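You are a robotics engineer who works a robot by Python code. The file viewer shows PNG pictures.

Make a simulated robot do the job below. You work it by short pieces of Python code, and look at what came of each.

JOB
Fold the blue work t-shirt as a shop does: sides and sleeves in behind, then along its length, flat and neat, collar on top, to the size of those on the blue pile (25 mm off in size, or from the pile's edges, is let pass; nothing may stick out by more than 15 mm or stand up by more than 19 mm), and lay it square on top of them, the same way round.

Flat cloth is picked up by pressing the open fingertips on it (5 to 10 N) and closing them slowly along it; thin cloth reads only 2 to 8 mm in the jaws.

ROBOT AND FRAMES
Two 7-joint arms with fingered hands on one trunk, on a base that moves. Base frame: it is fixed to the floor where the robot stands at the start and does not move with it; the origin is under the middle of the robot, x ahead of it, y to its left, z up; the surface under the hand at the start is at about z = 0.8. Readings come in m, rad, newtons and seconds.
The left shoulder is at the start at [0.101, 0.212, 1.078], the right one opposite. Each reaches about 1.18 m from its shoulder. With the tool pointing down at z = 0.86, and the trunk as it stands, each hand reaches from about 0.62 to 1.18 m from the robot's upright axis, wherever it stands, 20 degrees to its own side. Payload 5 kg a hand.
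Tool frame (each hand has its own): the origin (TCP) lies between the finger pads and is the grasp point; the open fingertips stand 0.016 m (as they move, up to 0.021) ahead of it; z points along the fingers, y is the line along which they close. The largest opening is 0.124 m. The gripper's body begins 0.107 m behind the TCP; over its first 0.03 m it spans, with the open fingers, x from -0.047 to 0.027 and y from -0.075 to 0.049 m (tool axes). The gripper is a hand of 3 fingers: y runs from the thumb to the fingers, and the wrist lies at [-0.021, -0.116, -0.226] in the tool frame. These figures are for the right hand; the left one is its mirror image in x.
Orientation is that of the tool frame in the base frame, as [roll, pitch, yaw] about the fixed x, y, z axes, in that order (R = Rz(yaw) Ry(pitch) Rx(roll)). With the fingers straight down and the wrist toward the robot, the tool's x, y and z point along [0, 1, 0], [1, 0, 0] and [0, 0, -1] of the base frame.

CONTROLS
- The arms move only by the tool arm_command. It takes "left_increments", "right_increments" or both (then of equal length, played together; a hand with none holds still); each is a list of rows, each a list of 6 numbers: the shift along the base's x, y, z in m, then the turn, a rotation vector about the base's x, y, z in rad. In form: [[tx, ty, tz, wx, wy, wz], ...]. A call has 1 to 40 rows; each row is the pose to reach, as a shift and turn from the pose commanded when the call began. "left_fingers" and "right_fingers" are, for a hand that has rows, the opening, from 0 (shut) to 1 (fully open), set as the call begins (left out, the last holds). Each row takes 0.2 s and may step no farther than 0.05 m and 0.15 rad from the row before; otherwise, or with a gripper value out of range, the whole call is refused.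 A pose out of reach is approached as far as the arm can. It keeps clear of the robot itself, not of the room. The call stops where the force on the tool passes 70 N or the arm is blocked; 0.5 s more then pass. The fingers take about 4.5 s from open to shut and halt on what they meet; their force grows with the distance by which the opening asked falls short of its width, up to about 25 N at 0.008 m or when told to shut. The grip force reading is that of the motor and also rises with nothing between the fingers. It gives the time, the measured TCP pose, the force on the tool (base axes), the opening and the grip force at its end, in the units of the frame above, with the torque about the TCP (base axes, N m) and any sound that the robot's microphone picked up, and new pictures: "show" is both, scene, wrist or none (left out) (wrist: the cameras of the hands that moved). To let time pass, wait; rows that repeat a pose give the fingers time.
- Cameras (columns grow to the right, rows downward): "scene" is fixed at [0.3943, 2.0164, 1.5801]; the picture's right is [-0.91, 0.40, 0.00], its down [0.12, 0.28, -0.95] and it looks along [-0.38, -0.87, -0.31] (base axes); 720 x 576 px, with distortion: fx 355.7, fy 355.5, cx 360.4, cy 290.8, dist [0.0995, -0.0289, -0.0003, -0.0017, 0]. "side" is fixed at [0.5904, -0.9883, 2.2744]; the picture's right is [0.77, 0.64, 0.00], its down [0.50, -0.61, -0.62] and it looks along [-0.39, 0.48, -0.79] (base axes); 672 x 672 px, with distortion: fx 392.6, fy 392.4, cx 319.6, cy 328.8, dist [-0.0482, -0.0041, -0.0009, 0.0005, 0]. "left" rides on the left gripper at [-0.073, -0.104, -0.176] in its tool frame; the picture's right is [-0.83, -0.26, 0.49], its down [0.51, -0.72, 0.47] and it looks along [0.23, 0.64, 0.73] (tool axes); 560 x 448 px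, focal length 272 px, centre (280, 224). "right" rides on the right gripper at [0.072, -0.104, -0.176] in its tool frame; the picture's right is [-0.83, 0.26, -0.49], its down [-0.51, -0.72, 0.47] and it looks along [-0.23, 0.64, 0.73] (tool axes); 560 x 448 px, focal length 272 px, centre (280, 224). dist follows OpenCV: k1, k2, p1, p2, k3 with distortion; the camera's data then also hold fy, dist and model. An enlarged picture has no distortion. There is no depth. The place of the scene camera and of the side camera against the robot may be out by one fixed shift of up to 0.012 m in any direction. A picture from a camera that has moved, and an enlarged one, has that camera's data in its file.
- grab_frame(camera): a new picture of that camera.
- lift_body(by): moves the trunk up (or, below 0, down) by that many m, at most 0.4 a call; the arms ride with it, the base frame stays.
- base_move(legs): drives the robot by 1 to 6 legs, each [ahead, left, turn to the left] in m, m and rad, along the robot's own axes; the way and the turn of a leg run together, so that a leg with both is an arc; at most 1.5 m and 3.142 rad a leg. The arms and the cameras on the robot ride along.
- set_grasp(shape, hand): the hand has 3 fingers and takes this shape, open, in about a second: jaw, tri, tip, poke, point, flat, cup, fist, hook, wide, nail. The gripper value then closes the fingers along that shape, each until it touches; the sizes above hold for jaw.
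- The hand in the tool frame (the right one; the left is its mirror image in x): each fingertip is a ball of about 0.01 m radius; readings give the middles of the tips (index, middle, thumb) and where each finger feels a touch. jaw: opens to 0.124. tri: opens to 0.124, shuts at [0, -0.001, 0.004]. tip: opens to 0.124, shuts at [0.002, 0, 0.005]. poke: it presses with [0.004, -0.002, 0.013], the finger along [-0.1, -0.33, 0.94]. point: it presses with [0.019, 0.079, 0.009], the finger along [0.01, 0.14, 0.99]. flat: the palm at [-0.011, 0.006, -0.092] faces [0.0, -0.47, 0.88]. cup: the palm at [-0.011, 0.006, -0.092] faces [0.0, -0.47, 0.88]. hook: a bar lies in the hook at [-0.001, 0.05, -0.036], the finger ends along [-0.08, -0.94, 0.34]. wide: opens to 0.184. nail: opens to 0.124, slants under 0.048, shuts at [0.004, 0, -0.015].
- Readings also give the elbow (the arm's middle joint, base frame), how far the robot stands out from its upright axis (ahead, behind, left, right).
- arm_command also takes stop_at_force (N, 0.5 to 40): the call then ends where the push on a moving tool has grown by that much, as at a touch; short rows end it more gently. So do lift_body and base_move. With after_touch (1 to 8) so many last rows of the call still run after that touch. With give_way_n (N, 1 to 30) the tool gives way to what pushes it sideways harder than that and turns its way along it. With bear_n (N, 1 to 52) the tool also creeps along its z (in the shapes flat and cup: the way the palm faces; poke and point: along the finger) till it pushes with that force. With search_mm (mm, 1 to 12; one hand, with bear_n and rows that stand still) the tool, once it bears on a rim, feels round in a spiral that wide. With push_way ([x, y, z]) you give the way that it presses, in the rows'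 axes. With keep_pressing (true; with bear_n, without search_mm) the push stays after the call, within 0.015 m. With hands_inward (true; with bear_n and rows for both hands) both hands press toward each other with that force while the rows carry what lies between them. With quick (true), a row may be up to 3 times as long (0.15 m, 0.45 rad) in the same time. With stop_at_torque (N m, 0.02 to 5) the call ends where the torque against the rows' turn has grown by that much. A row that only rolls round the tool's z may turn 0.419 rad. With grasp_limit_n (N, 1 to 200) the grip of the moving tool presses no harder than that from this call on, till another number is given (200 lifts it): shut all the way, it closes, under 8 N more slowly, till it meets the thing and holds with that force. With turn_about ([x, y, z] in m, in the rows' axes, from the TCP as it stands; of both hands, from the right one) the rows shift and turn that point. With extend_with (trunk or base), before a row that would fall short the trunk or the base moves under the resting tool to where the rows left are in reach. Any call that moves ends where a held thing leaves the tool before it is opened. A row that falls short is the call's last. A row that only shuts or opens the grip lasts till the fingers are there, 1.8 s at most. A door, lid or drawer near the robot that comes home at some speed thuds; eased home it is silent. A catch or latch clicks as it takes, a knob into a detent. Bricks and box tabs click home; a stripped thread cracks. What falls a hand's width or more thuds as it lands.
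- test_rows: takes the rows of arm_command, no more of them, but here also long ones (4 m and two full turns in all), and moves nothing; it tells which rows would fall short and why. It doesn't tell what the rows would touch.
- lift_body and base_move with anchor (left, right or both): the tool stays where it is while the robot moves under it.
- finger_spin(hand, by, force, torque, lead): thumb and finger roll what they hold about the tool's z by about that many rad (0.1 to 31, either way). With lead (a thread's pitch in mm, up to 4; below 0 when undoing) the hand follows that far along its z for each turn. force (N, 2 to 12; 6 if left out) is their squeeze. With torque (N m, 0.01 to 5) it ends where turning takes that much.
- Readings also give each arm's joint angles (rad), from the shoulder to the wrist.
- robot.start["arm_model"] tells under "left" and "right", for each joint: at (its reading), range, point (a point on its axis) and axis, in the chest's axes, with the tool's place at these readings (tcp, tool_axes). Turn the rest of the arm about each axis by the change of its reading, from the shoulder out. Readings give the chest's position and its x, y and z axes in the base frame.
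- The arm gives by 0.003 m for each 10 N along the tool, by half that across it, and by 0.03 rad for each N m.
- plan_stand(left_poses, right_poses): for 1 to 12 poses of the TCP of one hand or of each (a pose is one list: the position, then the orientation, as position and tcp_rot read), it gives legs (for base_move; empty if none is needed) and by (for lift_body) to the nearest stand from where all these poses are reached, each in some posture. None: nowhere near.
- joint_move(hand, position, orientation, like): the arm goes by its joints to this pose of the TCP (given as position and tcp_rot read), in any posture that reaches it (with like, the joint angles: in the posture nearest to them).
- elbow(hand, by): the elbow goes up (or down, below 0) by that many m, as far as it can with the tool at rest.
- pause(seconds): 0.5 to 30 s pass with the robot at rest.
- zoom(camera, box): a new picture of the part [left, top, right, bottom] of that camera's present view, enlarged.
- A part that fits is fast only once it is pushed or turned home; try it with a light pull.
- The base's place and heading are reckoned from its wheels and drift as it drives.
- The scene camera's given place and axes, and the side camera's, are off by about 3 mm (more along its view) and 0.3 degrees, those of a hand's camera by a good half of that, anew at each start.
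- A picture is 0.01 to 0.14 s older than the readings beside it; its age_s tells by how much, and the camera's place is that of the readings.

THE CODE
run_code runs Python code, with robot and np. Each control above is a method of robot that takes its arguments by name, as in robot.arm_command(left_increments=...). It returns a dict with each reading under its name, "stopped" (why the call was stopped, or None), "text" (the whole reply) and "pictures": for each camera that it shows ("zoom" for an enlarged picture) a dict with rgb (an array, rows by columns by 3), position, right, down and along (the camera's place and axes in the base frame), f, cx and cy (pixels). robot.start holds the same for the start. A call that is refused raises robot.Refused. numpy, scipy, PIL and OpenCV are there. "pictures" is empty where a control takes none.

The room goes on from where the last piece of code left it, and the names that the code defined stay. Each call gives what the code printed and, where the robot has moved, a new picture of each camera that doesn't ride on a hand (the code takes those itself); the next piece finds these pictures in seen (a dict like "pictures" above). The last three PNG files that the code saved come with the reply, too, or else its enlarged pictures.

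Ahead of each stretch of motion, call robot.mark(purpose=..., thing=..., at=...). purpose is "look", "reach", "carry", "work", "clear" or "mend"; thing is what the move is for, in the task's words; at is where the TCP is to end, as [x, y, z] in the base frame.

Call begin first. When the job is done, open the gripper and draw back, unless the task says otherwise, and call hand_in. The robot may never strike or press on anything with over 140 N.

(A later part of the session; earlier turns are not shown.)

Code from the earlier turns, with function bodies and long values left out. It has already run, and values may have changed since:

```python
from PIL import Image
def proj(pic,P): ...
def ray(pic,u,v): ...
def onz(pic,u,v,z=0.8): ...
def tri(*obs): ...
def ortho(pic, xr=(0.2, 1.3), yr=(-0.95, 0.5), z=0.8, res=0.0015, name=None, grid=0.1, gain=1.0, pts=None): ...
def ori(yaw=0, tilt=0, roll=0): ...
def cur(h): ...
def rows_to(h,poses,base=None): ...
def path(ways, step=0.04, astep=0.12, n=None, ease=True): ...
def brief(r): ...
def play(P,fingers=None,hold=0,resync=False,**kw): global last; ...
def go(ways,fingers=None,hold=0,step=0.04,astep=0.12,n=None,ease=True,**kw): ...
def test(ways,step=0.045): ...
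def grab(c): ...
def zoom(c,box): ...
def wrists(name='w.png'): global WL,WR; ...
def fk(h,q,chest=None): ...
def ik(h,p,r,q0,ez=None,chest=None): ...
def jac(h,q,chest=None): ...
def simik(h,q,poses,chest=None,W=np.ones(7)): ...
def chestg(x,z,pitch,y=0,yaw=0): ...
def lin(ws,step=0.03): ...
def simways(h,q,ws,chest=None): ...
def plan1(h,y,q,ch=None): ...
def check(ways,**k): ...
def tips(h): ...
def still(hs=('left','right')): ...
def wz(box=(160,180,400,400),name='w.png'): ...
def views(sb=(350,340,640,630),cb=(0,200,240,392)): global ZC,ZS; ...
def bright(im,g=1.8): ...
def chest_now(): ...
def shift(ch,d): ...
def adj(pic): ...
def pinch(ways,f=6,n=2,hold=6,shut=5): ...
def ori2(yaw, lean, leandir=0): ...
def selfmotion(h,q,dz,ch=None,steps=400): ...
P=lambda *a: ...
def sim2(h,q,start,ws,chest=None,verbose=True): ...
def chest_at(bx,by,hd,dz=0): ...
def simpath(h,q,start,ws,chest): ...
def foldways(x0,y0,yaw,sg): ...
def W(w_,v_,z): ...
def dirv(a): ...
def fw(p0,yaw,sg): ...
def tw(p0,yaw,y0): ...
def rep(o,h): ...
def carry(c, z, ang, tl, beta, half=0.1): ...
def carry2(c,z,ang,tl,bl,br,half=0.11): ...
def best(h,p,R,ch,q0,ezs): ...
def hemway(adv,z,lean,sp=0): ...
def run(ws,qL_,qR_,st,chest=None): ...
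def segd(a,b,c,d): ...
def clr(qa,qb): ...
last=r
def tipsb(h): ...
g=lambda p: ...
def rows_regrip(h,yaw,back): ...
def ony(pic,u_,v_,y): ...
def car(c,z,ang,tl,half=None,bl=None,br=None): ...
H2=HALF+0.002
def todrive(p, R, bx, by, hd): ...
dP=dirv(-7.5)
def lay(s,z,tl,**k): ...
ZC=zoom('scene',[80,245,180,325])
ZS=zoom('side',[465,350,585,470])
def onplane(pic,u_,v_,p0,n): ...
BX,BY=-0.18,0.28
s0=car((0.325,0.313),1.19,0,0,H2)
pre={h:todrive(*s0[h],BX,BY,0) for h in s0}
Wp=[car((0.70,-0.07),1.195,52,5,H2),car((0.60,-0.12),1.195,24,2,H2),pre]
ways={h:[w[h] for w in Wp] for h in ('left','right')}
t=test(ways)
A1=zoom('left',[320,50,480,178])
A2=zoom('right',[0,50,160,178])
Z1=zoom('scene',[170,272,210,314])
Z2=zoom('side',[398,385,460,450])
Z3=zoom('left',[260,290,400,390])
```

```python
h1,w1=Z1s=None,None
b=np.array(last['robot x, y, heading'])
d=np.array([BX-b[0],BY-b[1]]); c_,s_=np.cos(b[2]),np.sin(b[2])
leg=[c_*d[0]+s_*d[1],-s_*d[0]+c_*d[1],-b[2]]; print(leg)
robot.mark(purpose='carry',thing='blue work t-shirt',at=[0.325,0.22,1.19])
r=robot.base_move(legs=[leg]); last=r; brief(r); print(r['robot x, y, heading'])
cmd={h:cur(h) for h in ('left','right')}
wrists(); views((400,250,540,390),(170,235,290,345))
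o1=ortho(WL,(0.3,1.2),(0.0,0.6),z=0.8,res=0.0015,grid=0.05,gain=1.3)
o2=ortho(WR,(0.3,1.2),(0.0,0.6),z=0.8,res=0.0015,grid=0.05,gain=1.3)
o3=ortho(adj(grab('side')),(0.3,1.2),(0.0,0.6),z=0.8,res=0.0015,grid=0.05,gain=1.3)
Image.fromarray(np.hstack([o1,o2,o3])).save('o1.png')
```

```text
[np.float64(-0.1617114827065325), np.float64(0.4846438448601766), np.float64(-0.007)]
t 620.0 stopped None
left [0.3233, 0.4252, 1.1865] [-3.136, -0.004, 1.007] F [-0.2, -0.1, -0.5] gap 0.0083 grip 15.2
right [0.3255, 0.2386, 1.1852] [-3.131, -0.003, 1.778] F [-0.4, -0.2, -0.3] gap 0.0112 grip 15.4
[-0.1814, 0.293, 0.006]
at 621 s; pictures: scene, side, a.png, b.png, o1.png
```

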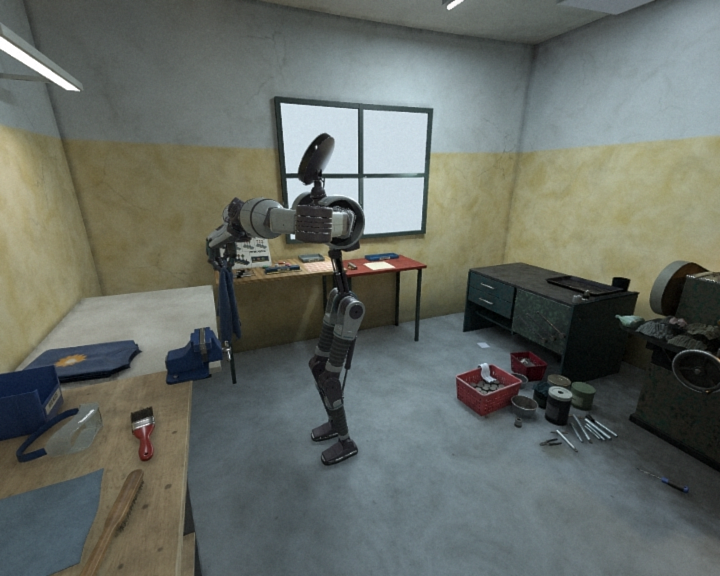

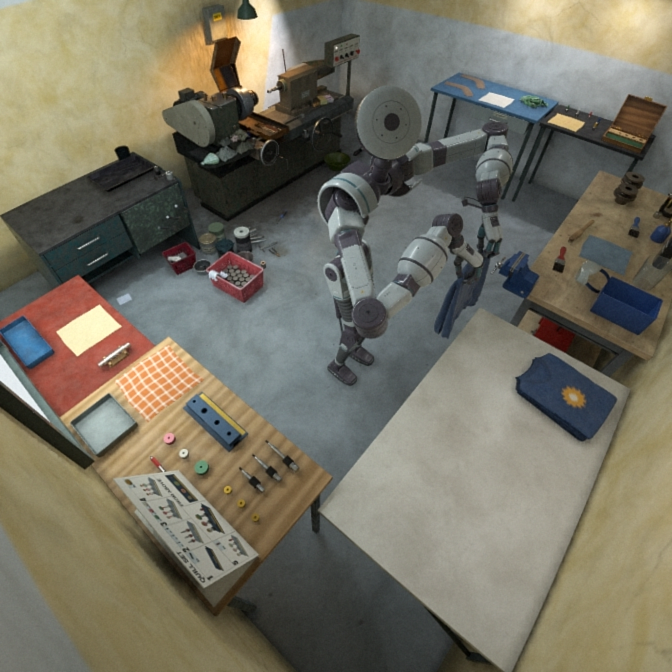

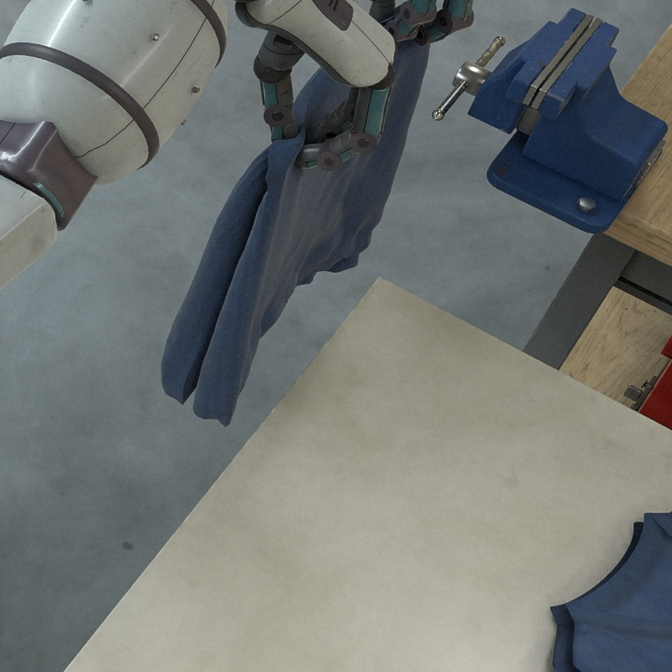

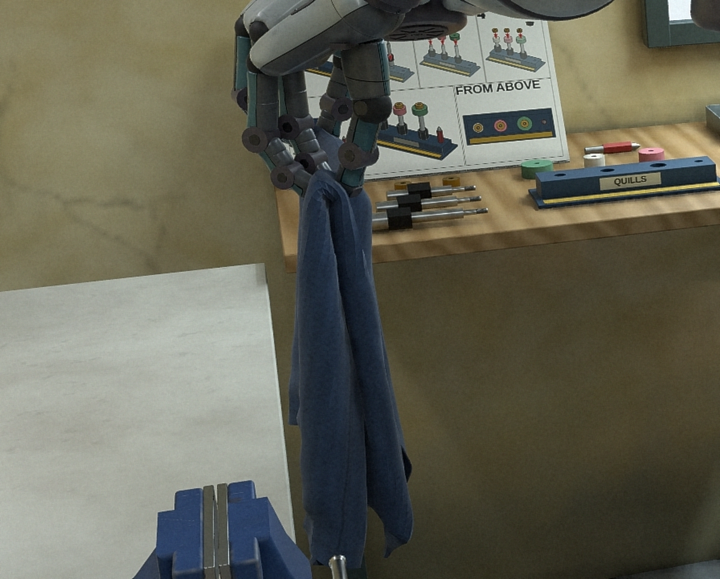

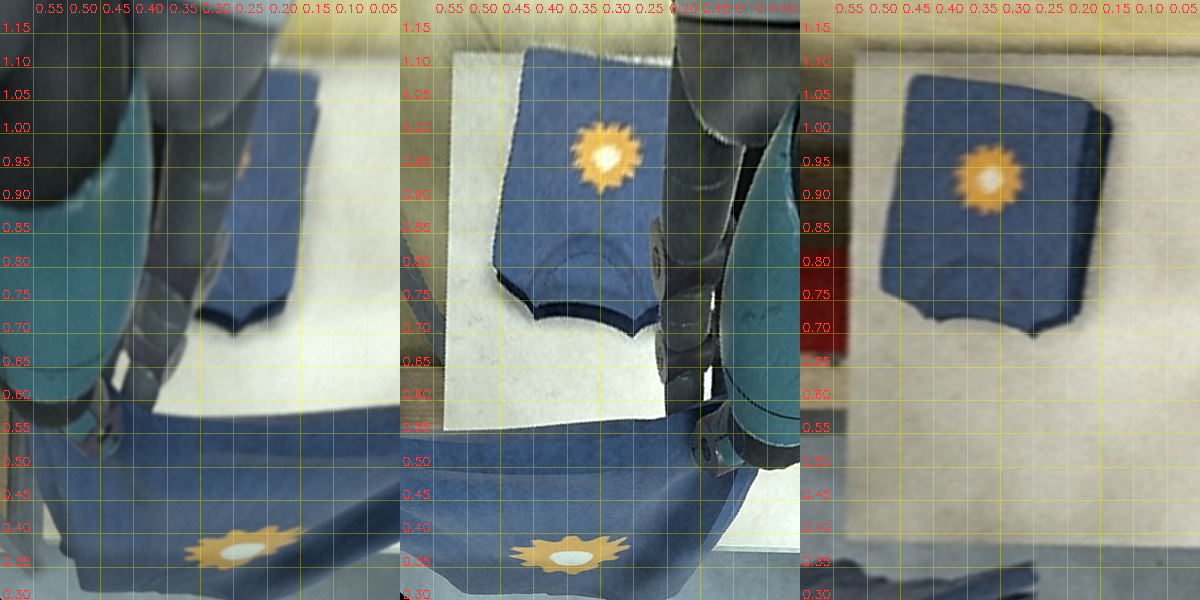

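```python
print(ony(adj(ZC),290,424,0.17).round(3),ony(adj(ZC),302,545,0.49).round(3),onz(adj(ZS),226,424,0.885).round(3),onz(adj(ZS),357,262,0.885).round(3))
Wd=[car((0.318,0.320),1.10,0,0,H2),car((0.32,0.314),0.99,0,0,H2),car((0.34,0.314),0.915,0,0,H2),car((0.385,0.314),0.885,0,-3,H2),car((0.43,0.314),0.875,0,-5,H2)]
ways={h:[w[h] for w in Wd] for h in ('left','right')}
t=test(ways)
if 'every row' in t['text']:
    robot.mark(purpose='work',thing='blue work t-shirt',at=[0.43,0.22,0.875])
    r=go(ways,step=0.022)
    print(r['left_elbow'],r['right_elbow'])
    views((410,270,540,400),(170,290,290,400)); wrists()
```

```text
[0.372 0.17  0.889] [0.38  0.49  0.901] [0.374 0.179 0.885] [0.379 0.447 0.885]
every row is in reach
left fingertips at the last pose, as now bent (base frame): [[0.435, 0.393, 0.869], [0.448, 0.413, 0.87], [0.419, 0.411, 0.874]]
right fingertips at the last pose, as now bent (base frame): [[0.44, 0.231, 0.87], [0.447, 0.208, 0.869], [0.42, 0.218, 0.874]]
t 625.7 stopped None
left [0.43, 0.4067, 0.875] [-3.054, 0.004, 1.002] F [-0.7, 0.0, -0.8] gap 0.0079 grip 14.9
right [0.4299, 0.2209, 0.8745] [-3.055, -0.005, 1.773] F [-1.1, -0.8, -0.4] gap 0.0112 grip 15.1
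[0.18, 0.8339, 1.2989] [0.13, -0.2099, 1.1321]
at 627 s; pictures: scene, side, a.png, b.png, w.png
```

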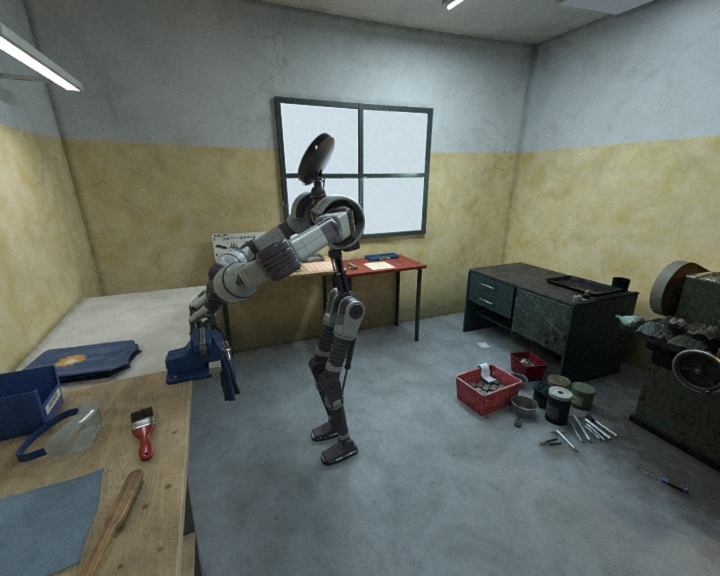

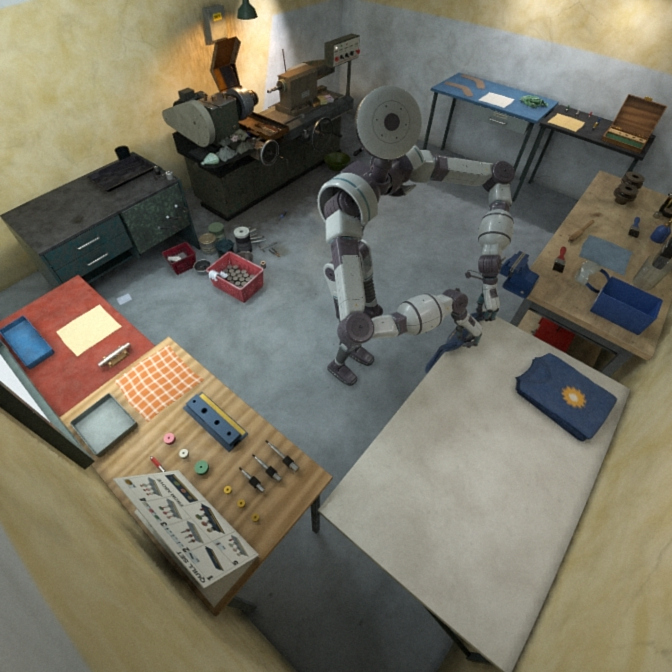

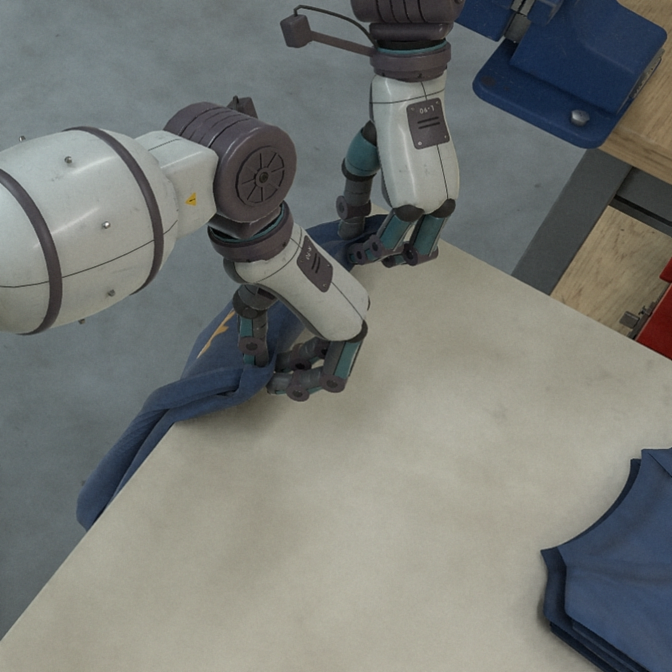

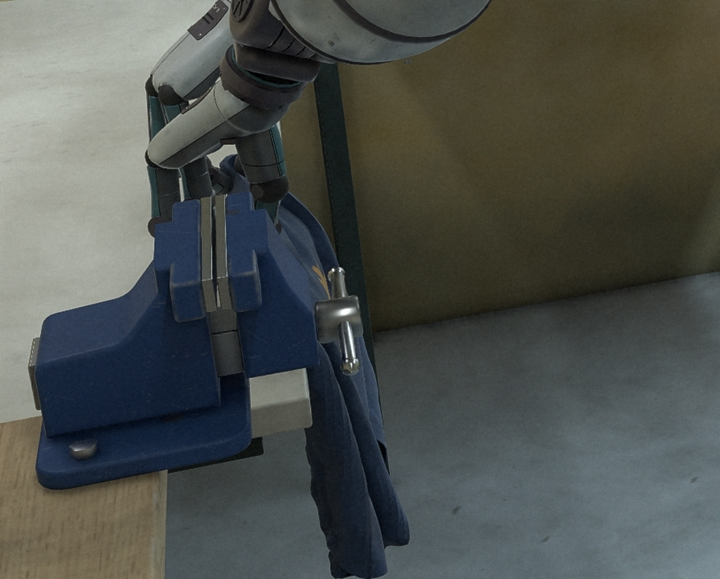

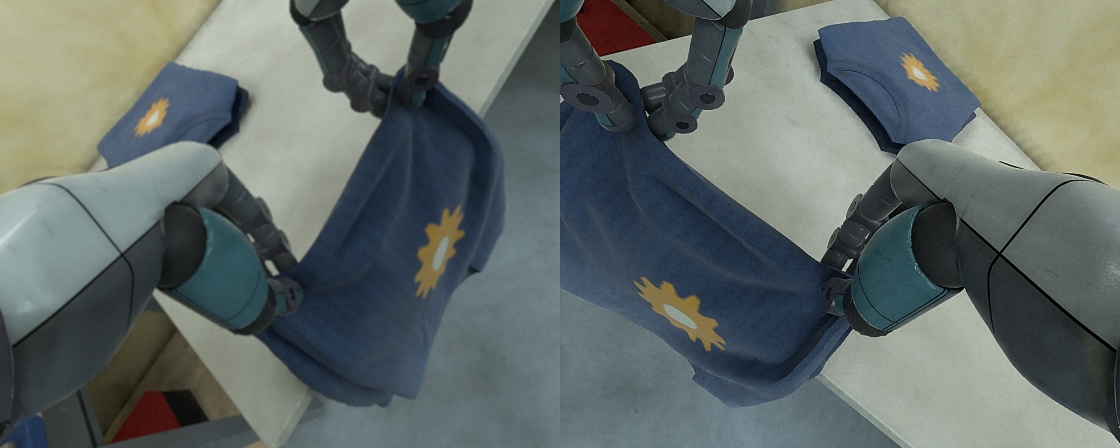

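```python
robot.mark(purpose='carry',thing='blue work t-shirt',at=[0.765,0.22,0.875])
r=robot.base_move(legs=[[0.335,-0.004,-0.004]],stop_at_force=7); last=r; brief(r); print(r['robot x, y, heading'],r['left_elbow'],r['right_elbow'])
cmd={h:cur(h) for h in ('left','right')}
wrists(); views((440,290,600,450),(70,310,240,400))
ortho(adj(ZS),(0.35,0.9),(0.08,0.56),z=0.815,res=0.0008,name='o1.png',grid=0.05,gain=1.4);
```

```text
t 634.1 stopped None
left [0.7772, 0.4004, 0.8748] [-3.052, 0.004, 0.998] F [-0.6, -0.1, -0.4] gap 0.0079 grip 14.9
right [0.7763, 0.2142, 0.8745] [-3.054, -0.005, 1.769] F [-1.0, 0.5, 0.2] gap 0.0112 grip 15.0
[0.1671, 0.2971, -0.0] [0.528, 0.828, 1.2991] [0.474, -0.2148, 1.133]
at 634 s; pictures: scene, side, a.png, b.png, o1.png
```

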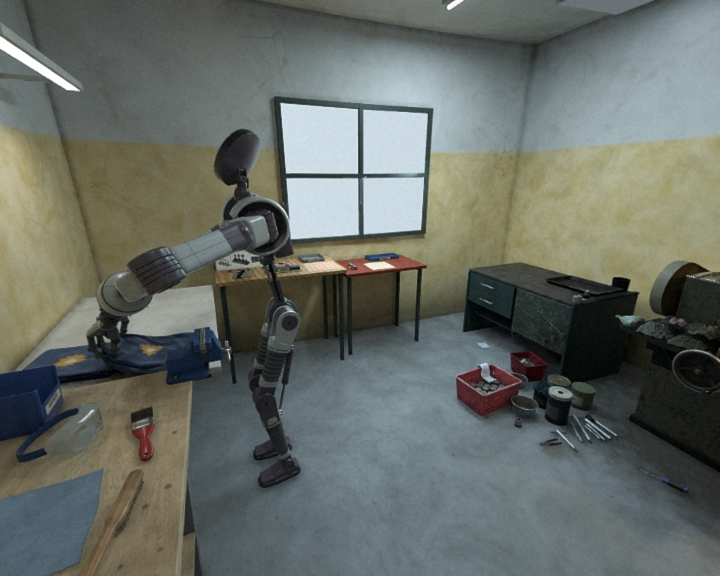

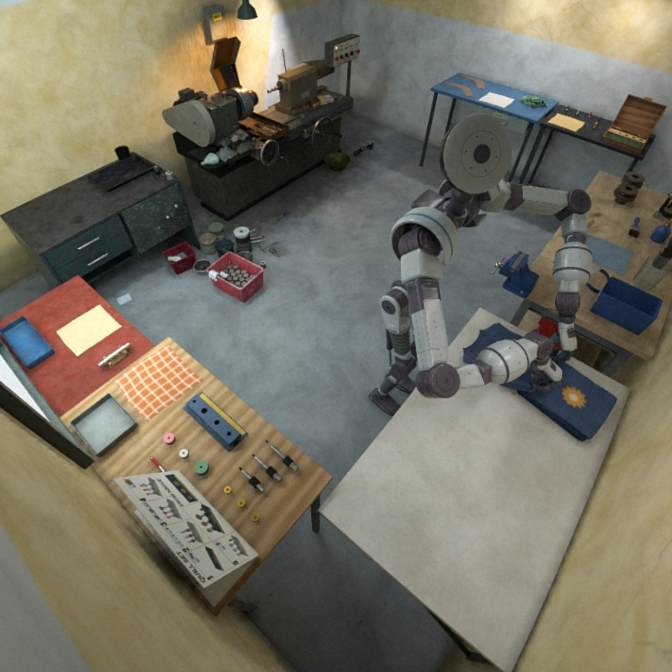

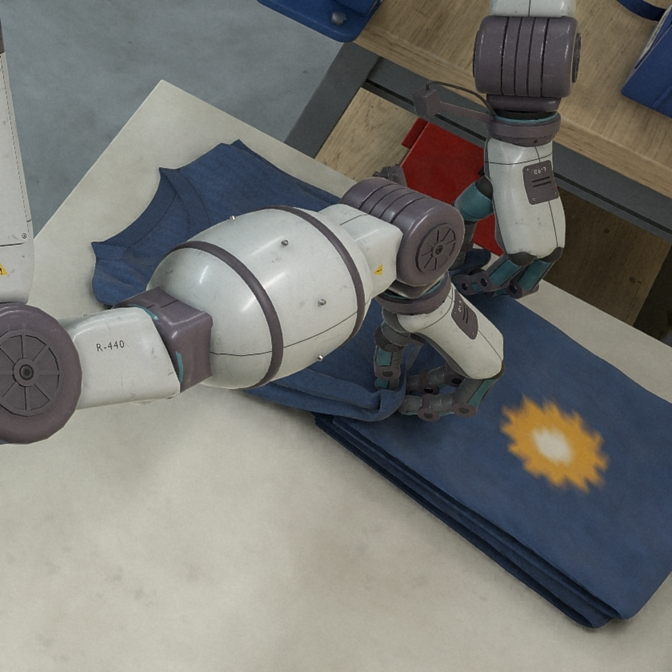

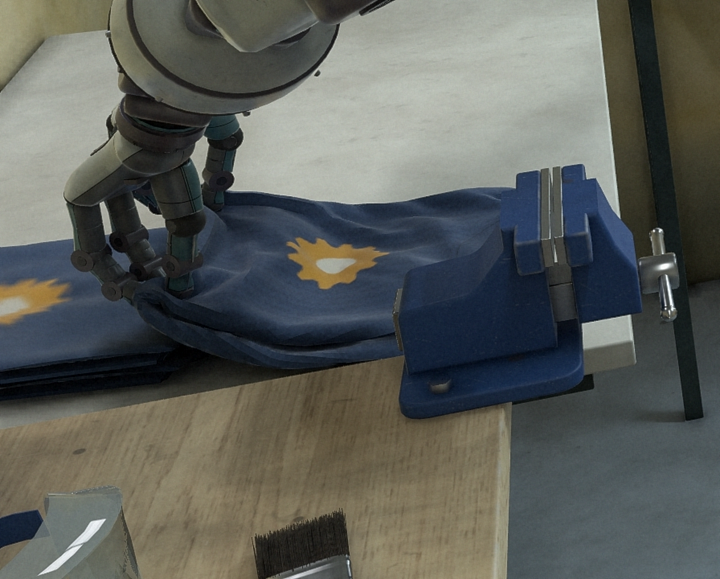

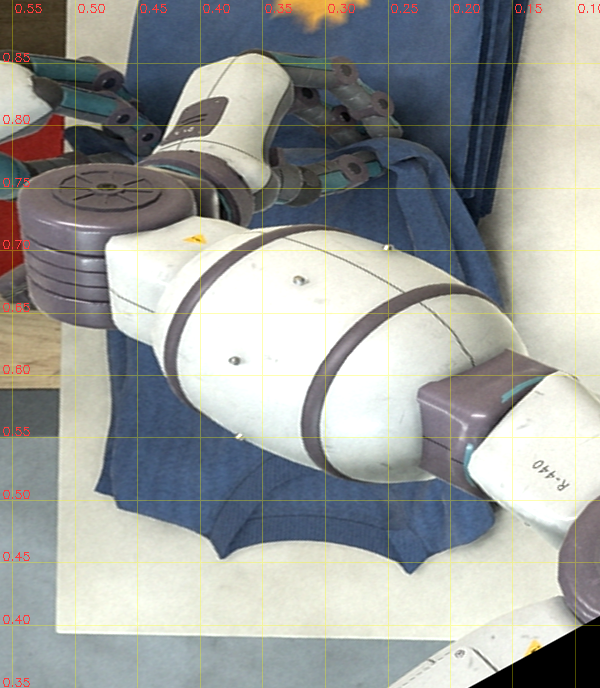

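```python
Z1=zoom('side',[475,310,530,350]); Z2=zoom('side',[450,335,535,400])
Image.fromarray(np.clip(np.hstack([Z1['rgb'],Z2['rgb']])*2.0,0,255).astype(np.uint8)).save('a.png')
Z3=zoom('scene',[90,322,180,382]); Image.fromarray(g(Z3)).save('b.png')
o1=ortho(WL,(0.4,0.9),(0.08,0.56),z=0.815,res=0.001,grid=0.05,gain=1.5)
o2=ortho(WR,(0.4,0.9),(0.08,0.56),z=0.815,res=0.001,grid=0.05,gain=1.5)
top=np.hstack([WL['rgb'],WR['rgb']]); bot=np.hstack([o1,o2,np.zeros((o1.shape[0],1120-2*o1.shape[1],3),np.uint8)])
Image.fromarray(np.vstack([top,bot])).save('w.png')
```

```text
at 634 s; pictures: a.png, b.png, w.png
```

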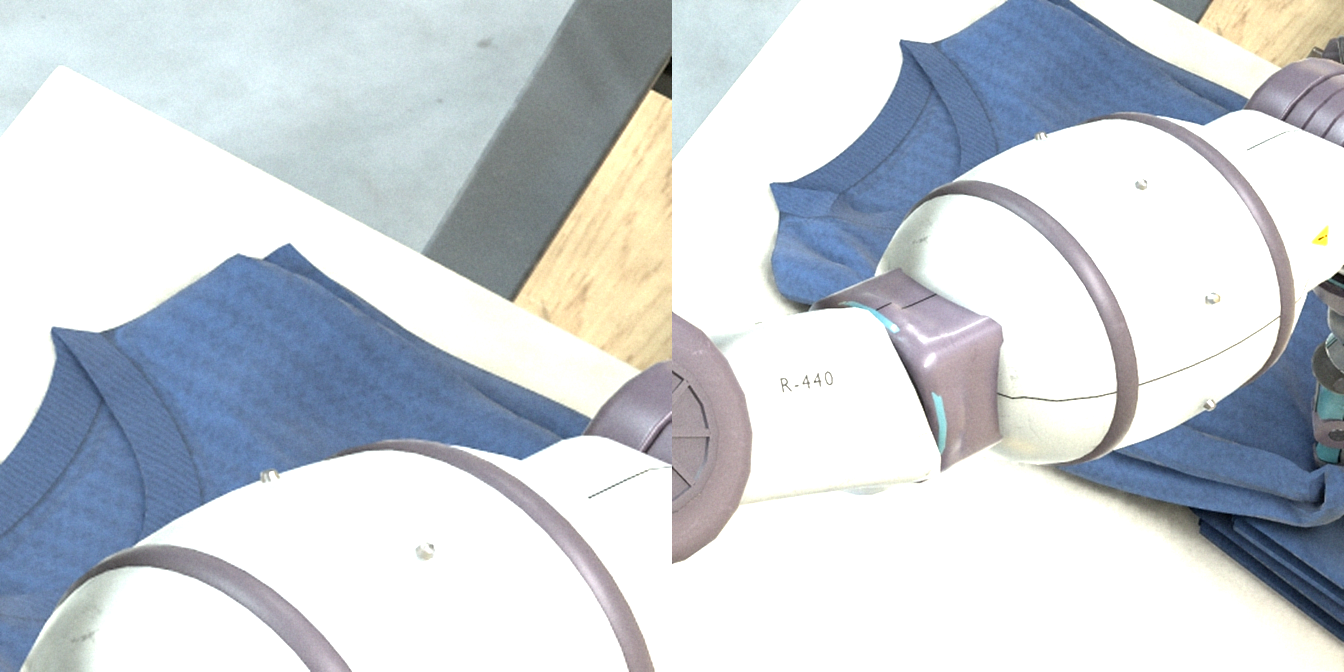

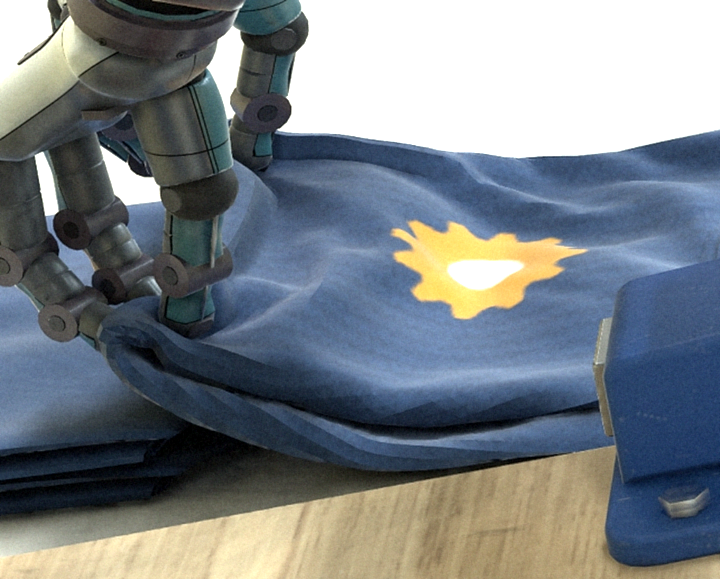

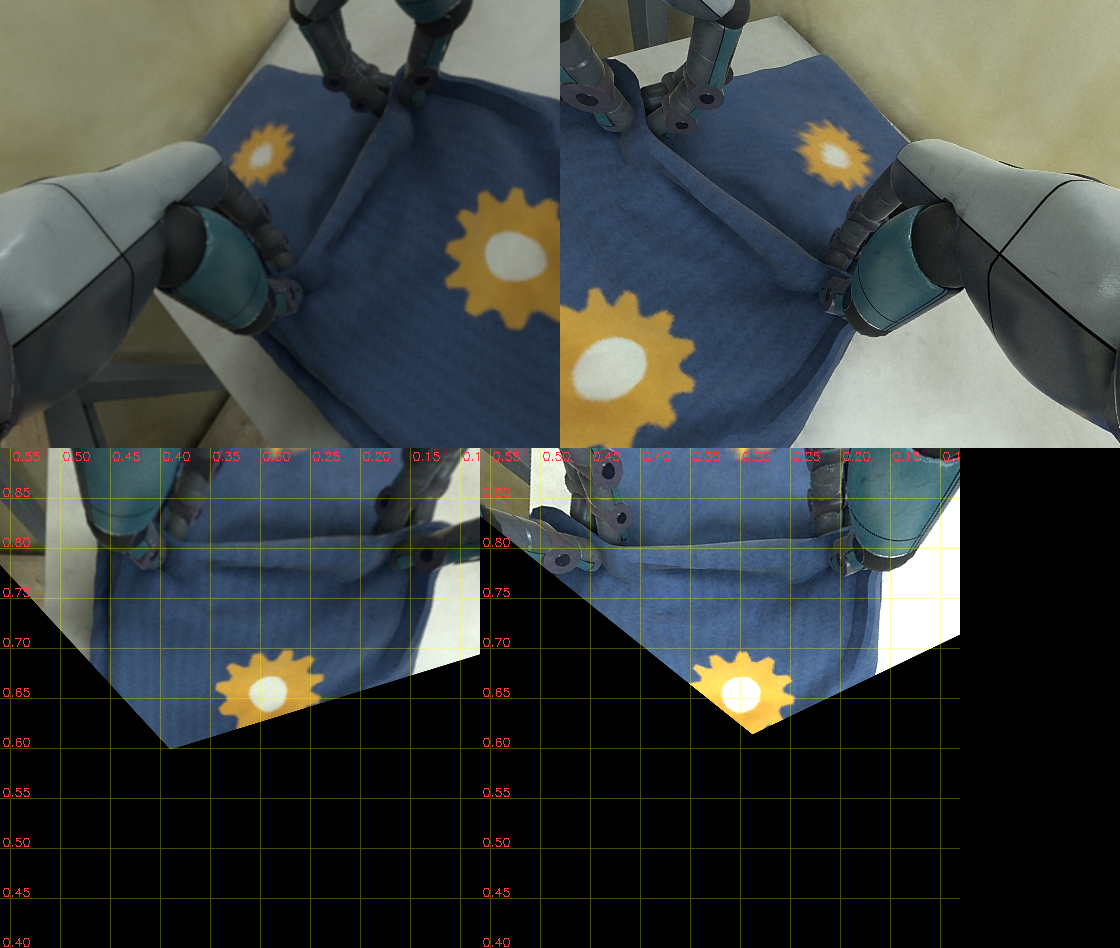

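```python
for nm,pic,uv,z in [('L hem corner',Z1,(290,245),0.81),('L shoulder',Z1,(240,255),0.825),('L tip',Z1,(52,328),0.81),('L hem mid',Z1,(430,345),0.81),('L hem 2',Z1,(585,415),0.812),('L top 2',Z1,(550,432),0.83),('R tip',Z2,(98,184),0.81),('R sh a',Z2,(100,265),0.825),('R sh b',Z2,(135,303),0.82),('R blob',Z2,(196,490),0.81),('R edge',Z2,(390,465),0.808),('R edge2',Z2,(480,495),0.81),('R top',Z2,(440,452),0.828)]:
    print(nm,onz(adj(pic),*uv,z).round(3))
print('logo',tri((WL,516,257),(WR,50,369)),'pile logo',tri((WL,261,155),(WR,275,156)))
print('L hem edge (wristL)',onz(WL,330,440,0.812).round(3),onz(WL,352,440,0.828).round(3),'R hem edge (wristR)',onz(WR,232,445,0.812).round(3),onz(WR,215,440,0.83).round(3))
print('pile logo side',onz(adj(ZS),552,443,0.83).round(3))
Z4=zoom('side',[455,350,500,385]); Image.fromarray(g(Z4)).save('a.png')
```

```text
L hem corner [0.509 0.489 0.81 ]
L shoulder [0.496 0.456 0.825]
L tip [0.453 0.388 0.81 ]
L hem mid [0.573 0.476 0.81 ]
L hem 2 [0.634 0.479 0.812]
L top 2 [0.626 0.444 0.83 ]
R tip [0.441 0.236 0.81 ]
R sh a [0.47  0.172 0.825]
R sh b [0.497 0.165 0.82 ]
R blob [0.578 0.081 0.81 ]
R edge [0.655 0.166 0.808]
R edge2 [0.701 0.178 0.81 ]
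R top [0.672 0.175 0.828]
logo (array([0.6537, 0.2973, 0.8283]), array([0.0004, 0.0004])) pile logo (array([0.9174, 0.2868, 0.8391]), array([0.0004, 0.0004]))
L hem edge (wristL) [0.702 0.48  0.812] [0.688 0.463 0.828] R hem edge (wristR) [0.675 0.163 0.812] [0.672 0.183 0.83 ]
pile logo side [0.925 0.29  0.83 ]
at 634 s; pictures: a.png
```

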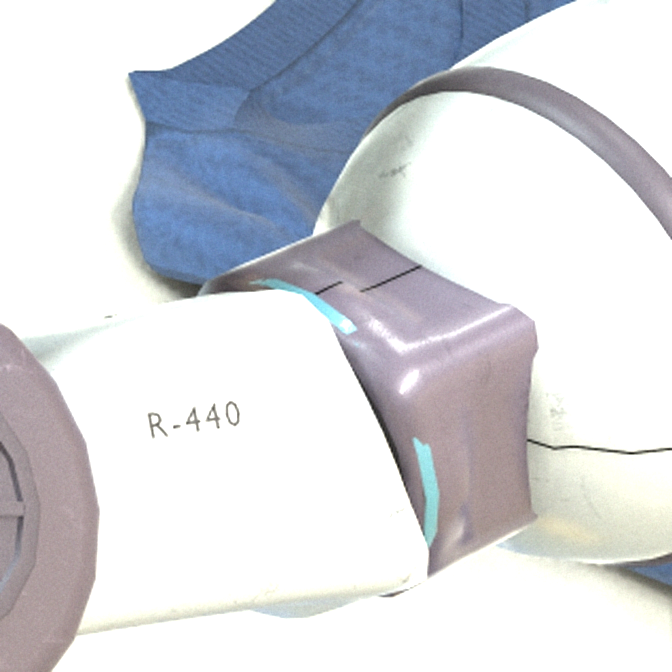

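```python
ZL=zoom('left',[190,30,330,142]); ZR=zoom('right',[180,0,370,152])
Image.fromarray(np.hstack([g(ZL),g(ZR)])).save('w.png')
ZS=zoom('side',[540,360,640,460]); ZC=zoom('scene',[10,330,100,402])
Image.fromarray(g(ZS)).save('a.png'); Image.fromarray(g(ZC)).save('b.png')
```

```text
at 634 s; pictures: w.png, a.png, b.png
```

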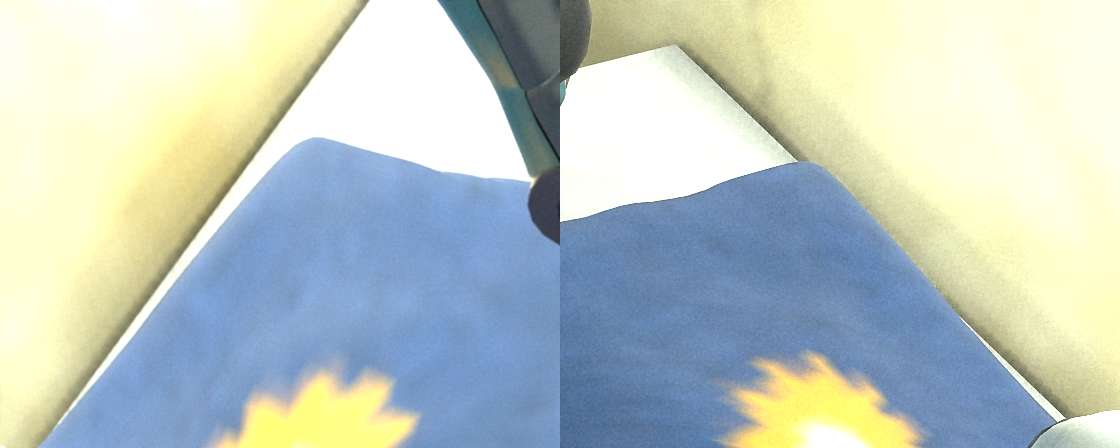

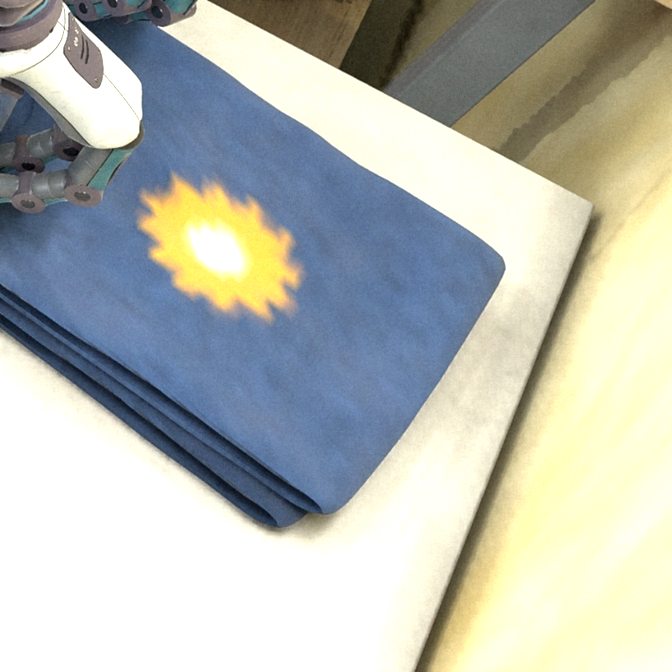

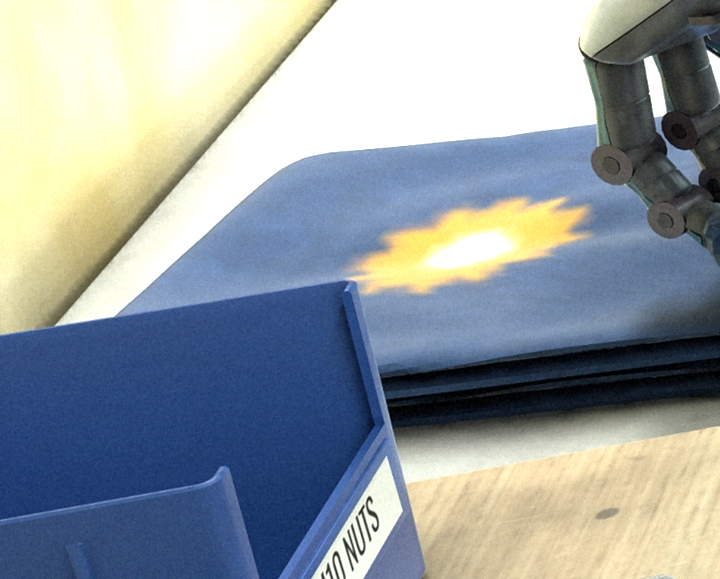

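```python
print('logo fixed',tri((adj(ZS),215,248),(adj(ZC),470,247)))
print('FR fixed',tri((adj(ZS),333,512),(adj(ZC),308,157)),'FR wrist',onz(ZL,315,137,0.835).round(3))
print('FL fixed',onz(adj(ZS),503,262,0.835).round(3),'FL wrist',onz(ZR,810-560,161,0.835).round(3))
print('table corner fixed',onz(adj(ZS),591,203,0.8).round(3),'wrist',onz(ZR,675-560,44,0.8).round(3))
print('table edge L',onz(ZL,368,0,0.8).round(3),onz(ZL,60,425,0.8).round(3),'R',onz(ZR,1060-560,415,0.8).round(3),'fixed',onz(adj(ZS),420,665,0.8).round(3))
# finger joint discs as marks for the registration
print(tipsb('right'),tipsb('left'))
for z in (0.83,0.835,0.84): print(z,onz(ZL,315,137,z).round(3),onz(ZR,250,161,z).round(3))
```

```text
logo fixed (array([0.9262, 0.2884, 0.8295]), array([0.0009, 0.0009]))
FR fixed (array([1.0361, 0.1383, 0.8347]), array([0.0038, 0.0038])) FR wrist [1.025 0.136 0.835]
FL fixed [1.077 0.395 0.835] FL wrist [1.073 0.401 0.835]
table corner fixed [1.124 0.517 0.8  ] wrist [1.128 0.516 0.8  ]
table edge L [1.112 0.011 0.8  ] [1.116 0.267 0.8  ] R [1.118 0.215 0.8  ] fixed [1.121 0.099 0.8  ]
[array([0.78671887, 0.22488514, 0.86964562]), array([0.79258735, 0.20219787, 0.86931529]), array([0.76555424, 0.21153866, 0.87315987])] [array([0.78260328, 0.38641593, 0.86892714]), array([0.79413685, 0.40754359, 0.87049511]), array([0.76497749, 0.40506713, 0.87425393])]
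0.83 [1.033 0.13  0.83 ] [1.082 0.404 0.83 ]
0.835 [1.025 0.136 0.835] [1.073 0.401 0.835]
0.84 [1.017 0.141 0.84 ] [1.064 0.398 0.84 ]
at 634 s; pictures: none, as the robot has not moved
```

```python
print('knuckle',ony(adj(ZC),578,48,0.385).round(3),ony(adj(ZC),590,163,0.385).round(3),cur('left')[0])
FE=P(1.056,0.269,0); nP=dirv(82.5)
def lay(s,z,tl,lat=-0.004,ang=-7.5,half=None): return car(FE+dP*s+nP*lat,z,ang,tl,half or H2)
Wd=[lay(-0.22,0.88,-5,0.002,-3.5),lay(-0.15,0.878,-5,0.002,-7),lay(-0.08,0.872,-5,0.0,-7.5)]
ways={h:[w[h] for w in Wd] for h in ('left','right')}
t=test(ways); check(ways)
if 'every row' in t['text']:
    robot.mark(purpose='carry',thing='blue work t-shirt',at=[1.024,0.175,0.855])
    r=go(ways,step=0.016)
    wrists(); views((480,310,630,460),(20,310,180,400))
    ortho(adj(ZS),(0.58,1.12),(0.06,0.56),z=0.84,res=0.0008,name='o1.png',grid=0.05,gain=1.4)
```

```text
knuckle [0.836 0.385 0.966] [0.842 0.385 0.905] [0.7772 0.4004 0.8748]
every row is in reach
left fingertips at the last pose, as now bent (base frame): [[0.992, 0.357, 0.866], [1.007, 0.376, 0.867], [0.978, 0.377, 0.871]]
right fingertips at the last pose, as now bent (base frame): [[0.975, 0.196, 0.867], [0.978, 0.173, 0.867], [0.954, 0.186, 0.871]]
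left elbow end [0.62 0.7  1.3 ] minz 1.3 y 0.7 0.82 q [ 1.61  0.48 -1.95  1.22  1.56 -0.56  0.1 ] err 0.0
right elbow end [ 0.55 -0.14  1.15] minz 1.13 y -0.21 -0.14 q [ 1.17  0.55 -1.24  1.43  0.68 -1.12  0.85] err 0.0
t 638.3 stopped None
left [0.9885, 0.3721, 0.8723] [-3.061, -0.002, 0.876] F [-0.9, -0.2, -0.1] gap 0.0083 grip 15.1
right [0.9646, 0.1872, 0.8721] [-3.06, 0.004, 1.641] F [-0.9, 0.2, 0.0] gap 0.0112 grip 15.1
at 639 s; pictures: scene, side, a.png, b.png, o1.png
```

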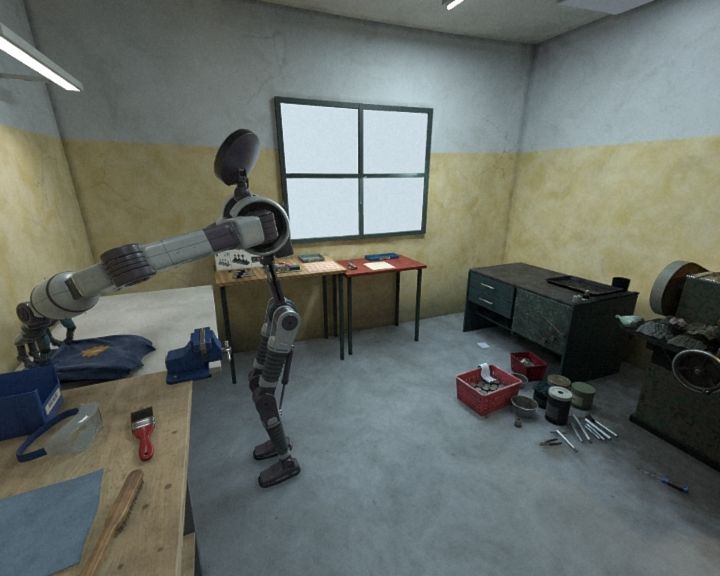

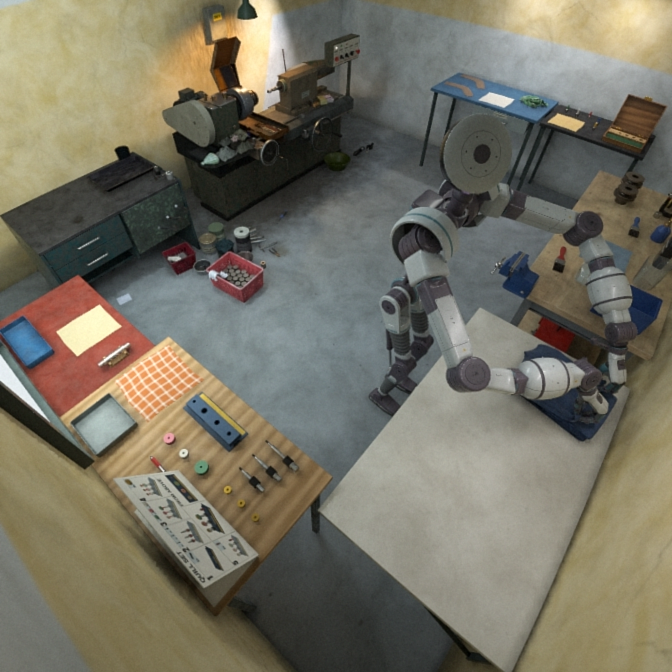

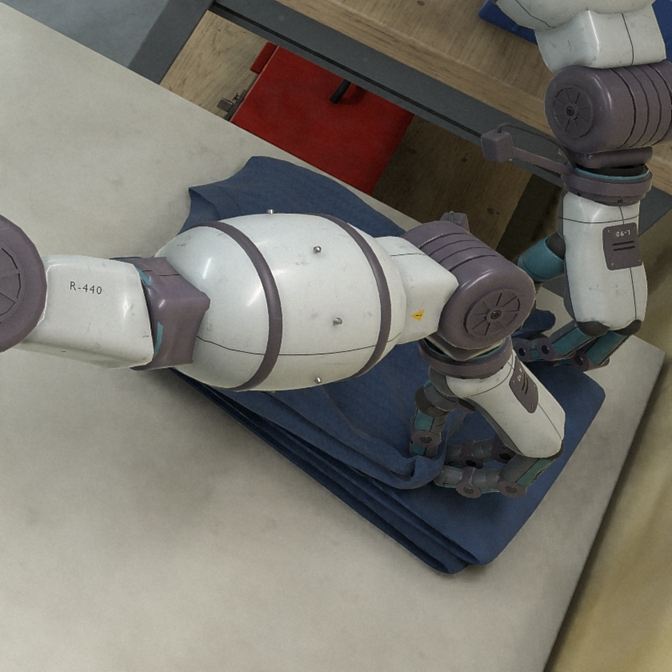

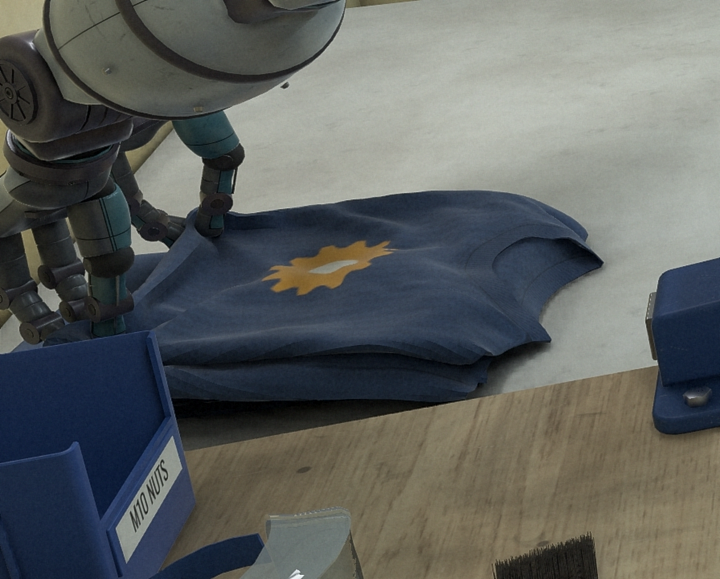

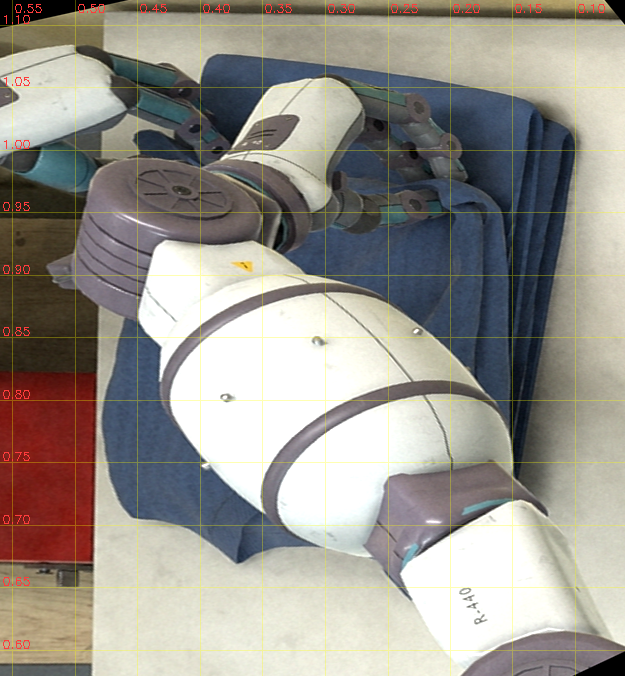

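```python
def pf(p): 
    p=np.array(p)-FE; return np.array([p@dP,p@nP,p[2]]).round(3)
a_=tri((adj(ZS),189,188),(adj(ZC),550,341)); print('L tip',a_,pf(a_[0]))
a_=tri((adj(ZS),253,156),(adj(ZC),478,362)); print('L shoulder',a_,pf(a_[0]))
print('R tip',pf(onz(adj(ZC),603,263,0.815)),pf(onz(adj(ZC),603,263,0.825)))
print('R hem edge',[pf(onz(adj(ZS),*uv,0.84)) for uv in [(240,402),(330,455),(405,487)]])
Image.fromarray(np.hstack([g(WL),g(WR)])).save('w.png')
Z1=zoom('side',[590,360,650,420]); Image.fromarray(Z1['rgb']).save('a.png')
Z2=zoom('scene',[0,300,70,380]); Image.fromarray(g(Z2)).save('b.png')
```

```text
L tip (array([0.6718, 0.4057, 0.8026]), array([0.0003, 0.0003])) [-0.399  0.085  0.803]
L shoulder (array([0.7112, 0.4707, 0.8259]), array([0.0026, 0.0026])) [-0.368  0.155  0.826]
R tip [-0.417 -0.038  0.815] [-0.423 -0.015  0.825]
R hem edge [array([-0.234, -0.146,  0.84 ]), array([-0.148, -0.136,  0.84 ]), array([-0.084, -0.116,  0.84 ])]
at 639 s; pictures: w.png, a.png, b.png
```

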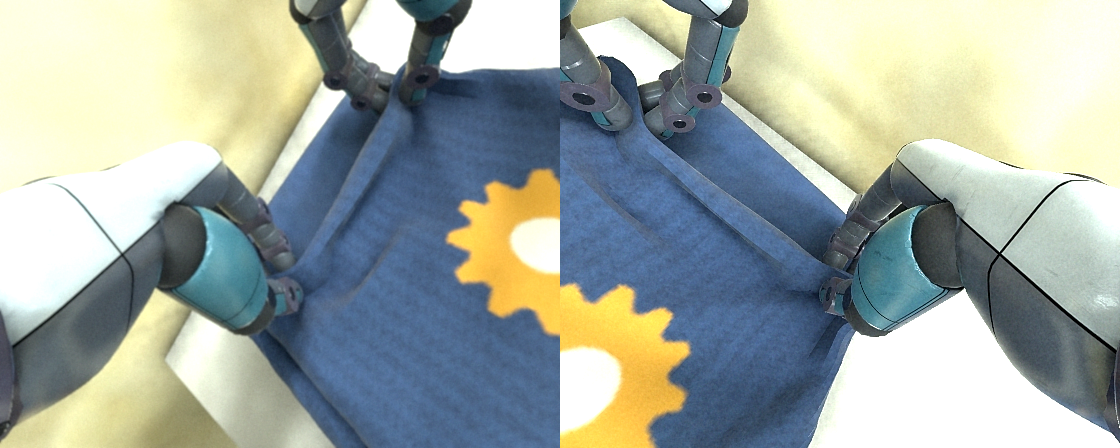

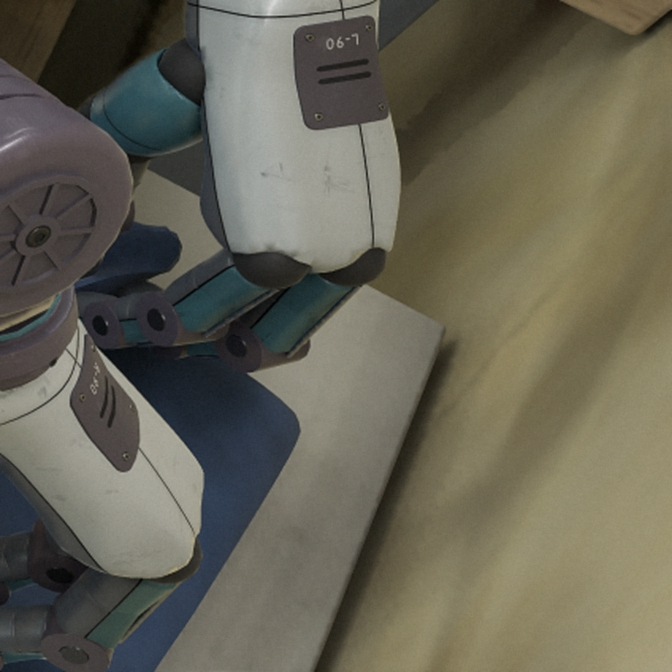

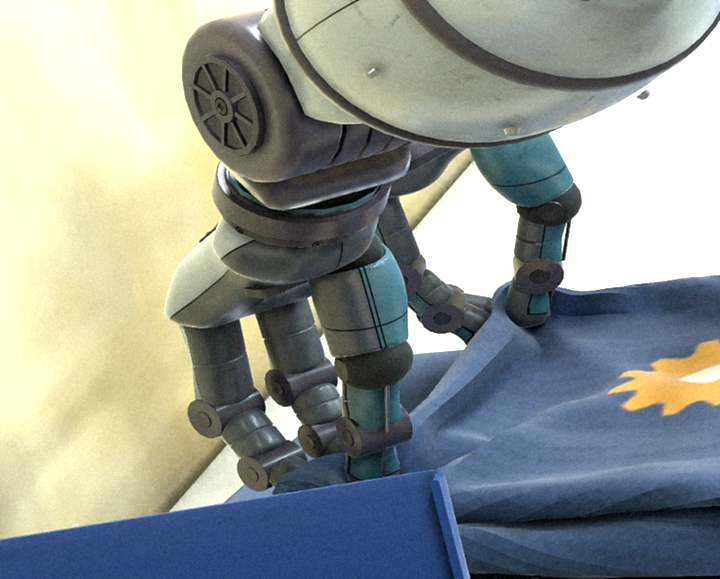

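```python
print('knuckle',tri((adj(Z1),392,250),(adj(Z2),166,312)),cur('left')[0])
Wd=[lay(-0.05,0.867,-1,-0.003),lay(-0.023,0.859,3,-0.005)]
ways={h:[w[h] for w in Wd] for h in ('left','right')}
t=test(ways)
if 'every row' in t['text']:
    r=go(ways,step=0.012,stop_at_force=8)
    wrists(); views((480,310,640,460),(0,310,160,400))
    Image.fromarray(np.hstack([g(WL),g(WR)])).save('w.png')
    print(pf(onz(adj(ZS),0,0,0.84)))
```

```text
knuckle (array([1.0417, 0.3699, 0.9679]), array([0.0004, 0.0004])) [0.9885 0.3721 0.8723]
every row is in reach
left fingertips at the last pose, as now bent (base frame): [[1.048, 0.345, 0.855], [1.063, 0.364, 0.856], [1.034, 0.365, 0.856]]
right fingertips at the last pose, as now bent (base frame): [[1.032, 0.183, 0.856], [1.034, 0.16, 0.856], [1.01, 0.174, 0.857]]
t 641.6 stopped None
left [1.0439, 0.3592, 0.8604] [3.089, -0.002, 0.873] F [-2.6, 0.9, 3.8] gap 0.0083 grip 15.2
right [1.0191, 0.1744, 0.8601] [3.09, 0.004, 1.643] F [-1.9, 0.4, 2.8] gap 0.0112 grip 15.2
[-0.702  0.166  0.84 ]
at 642 s; pictures: scene, side, a.png, b.png, w.png
```

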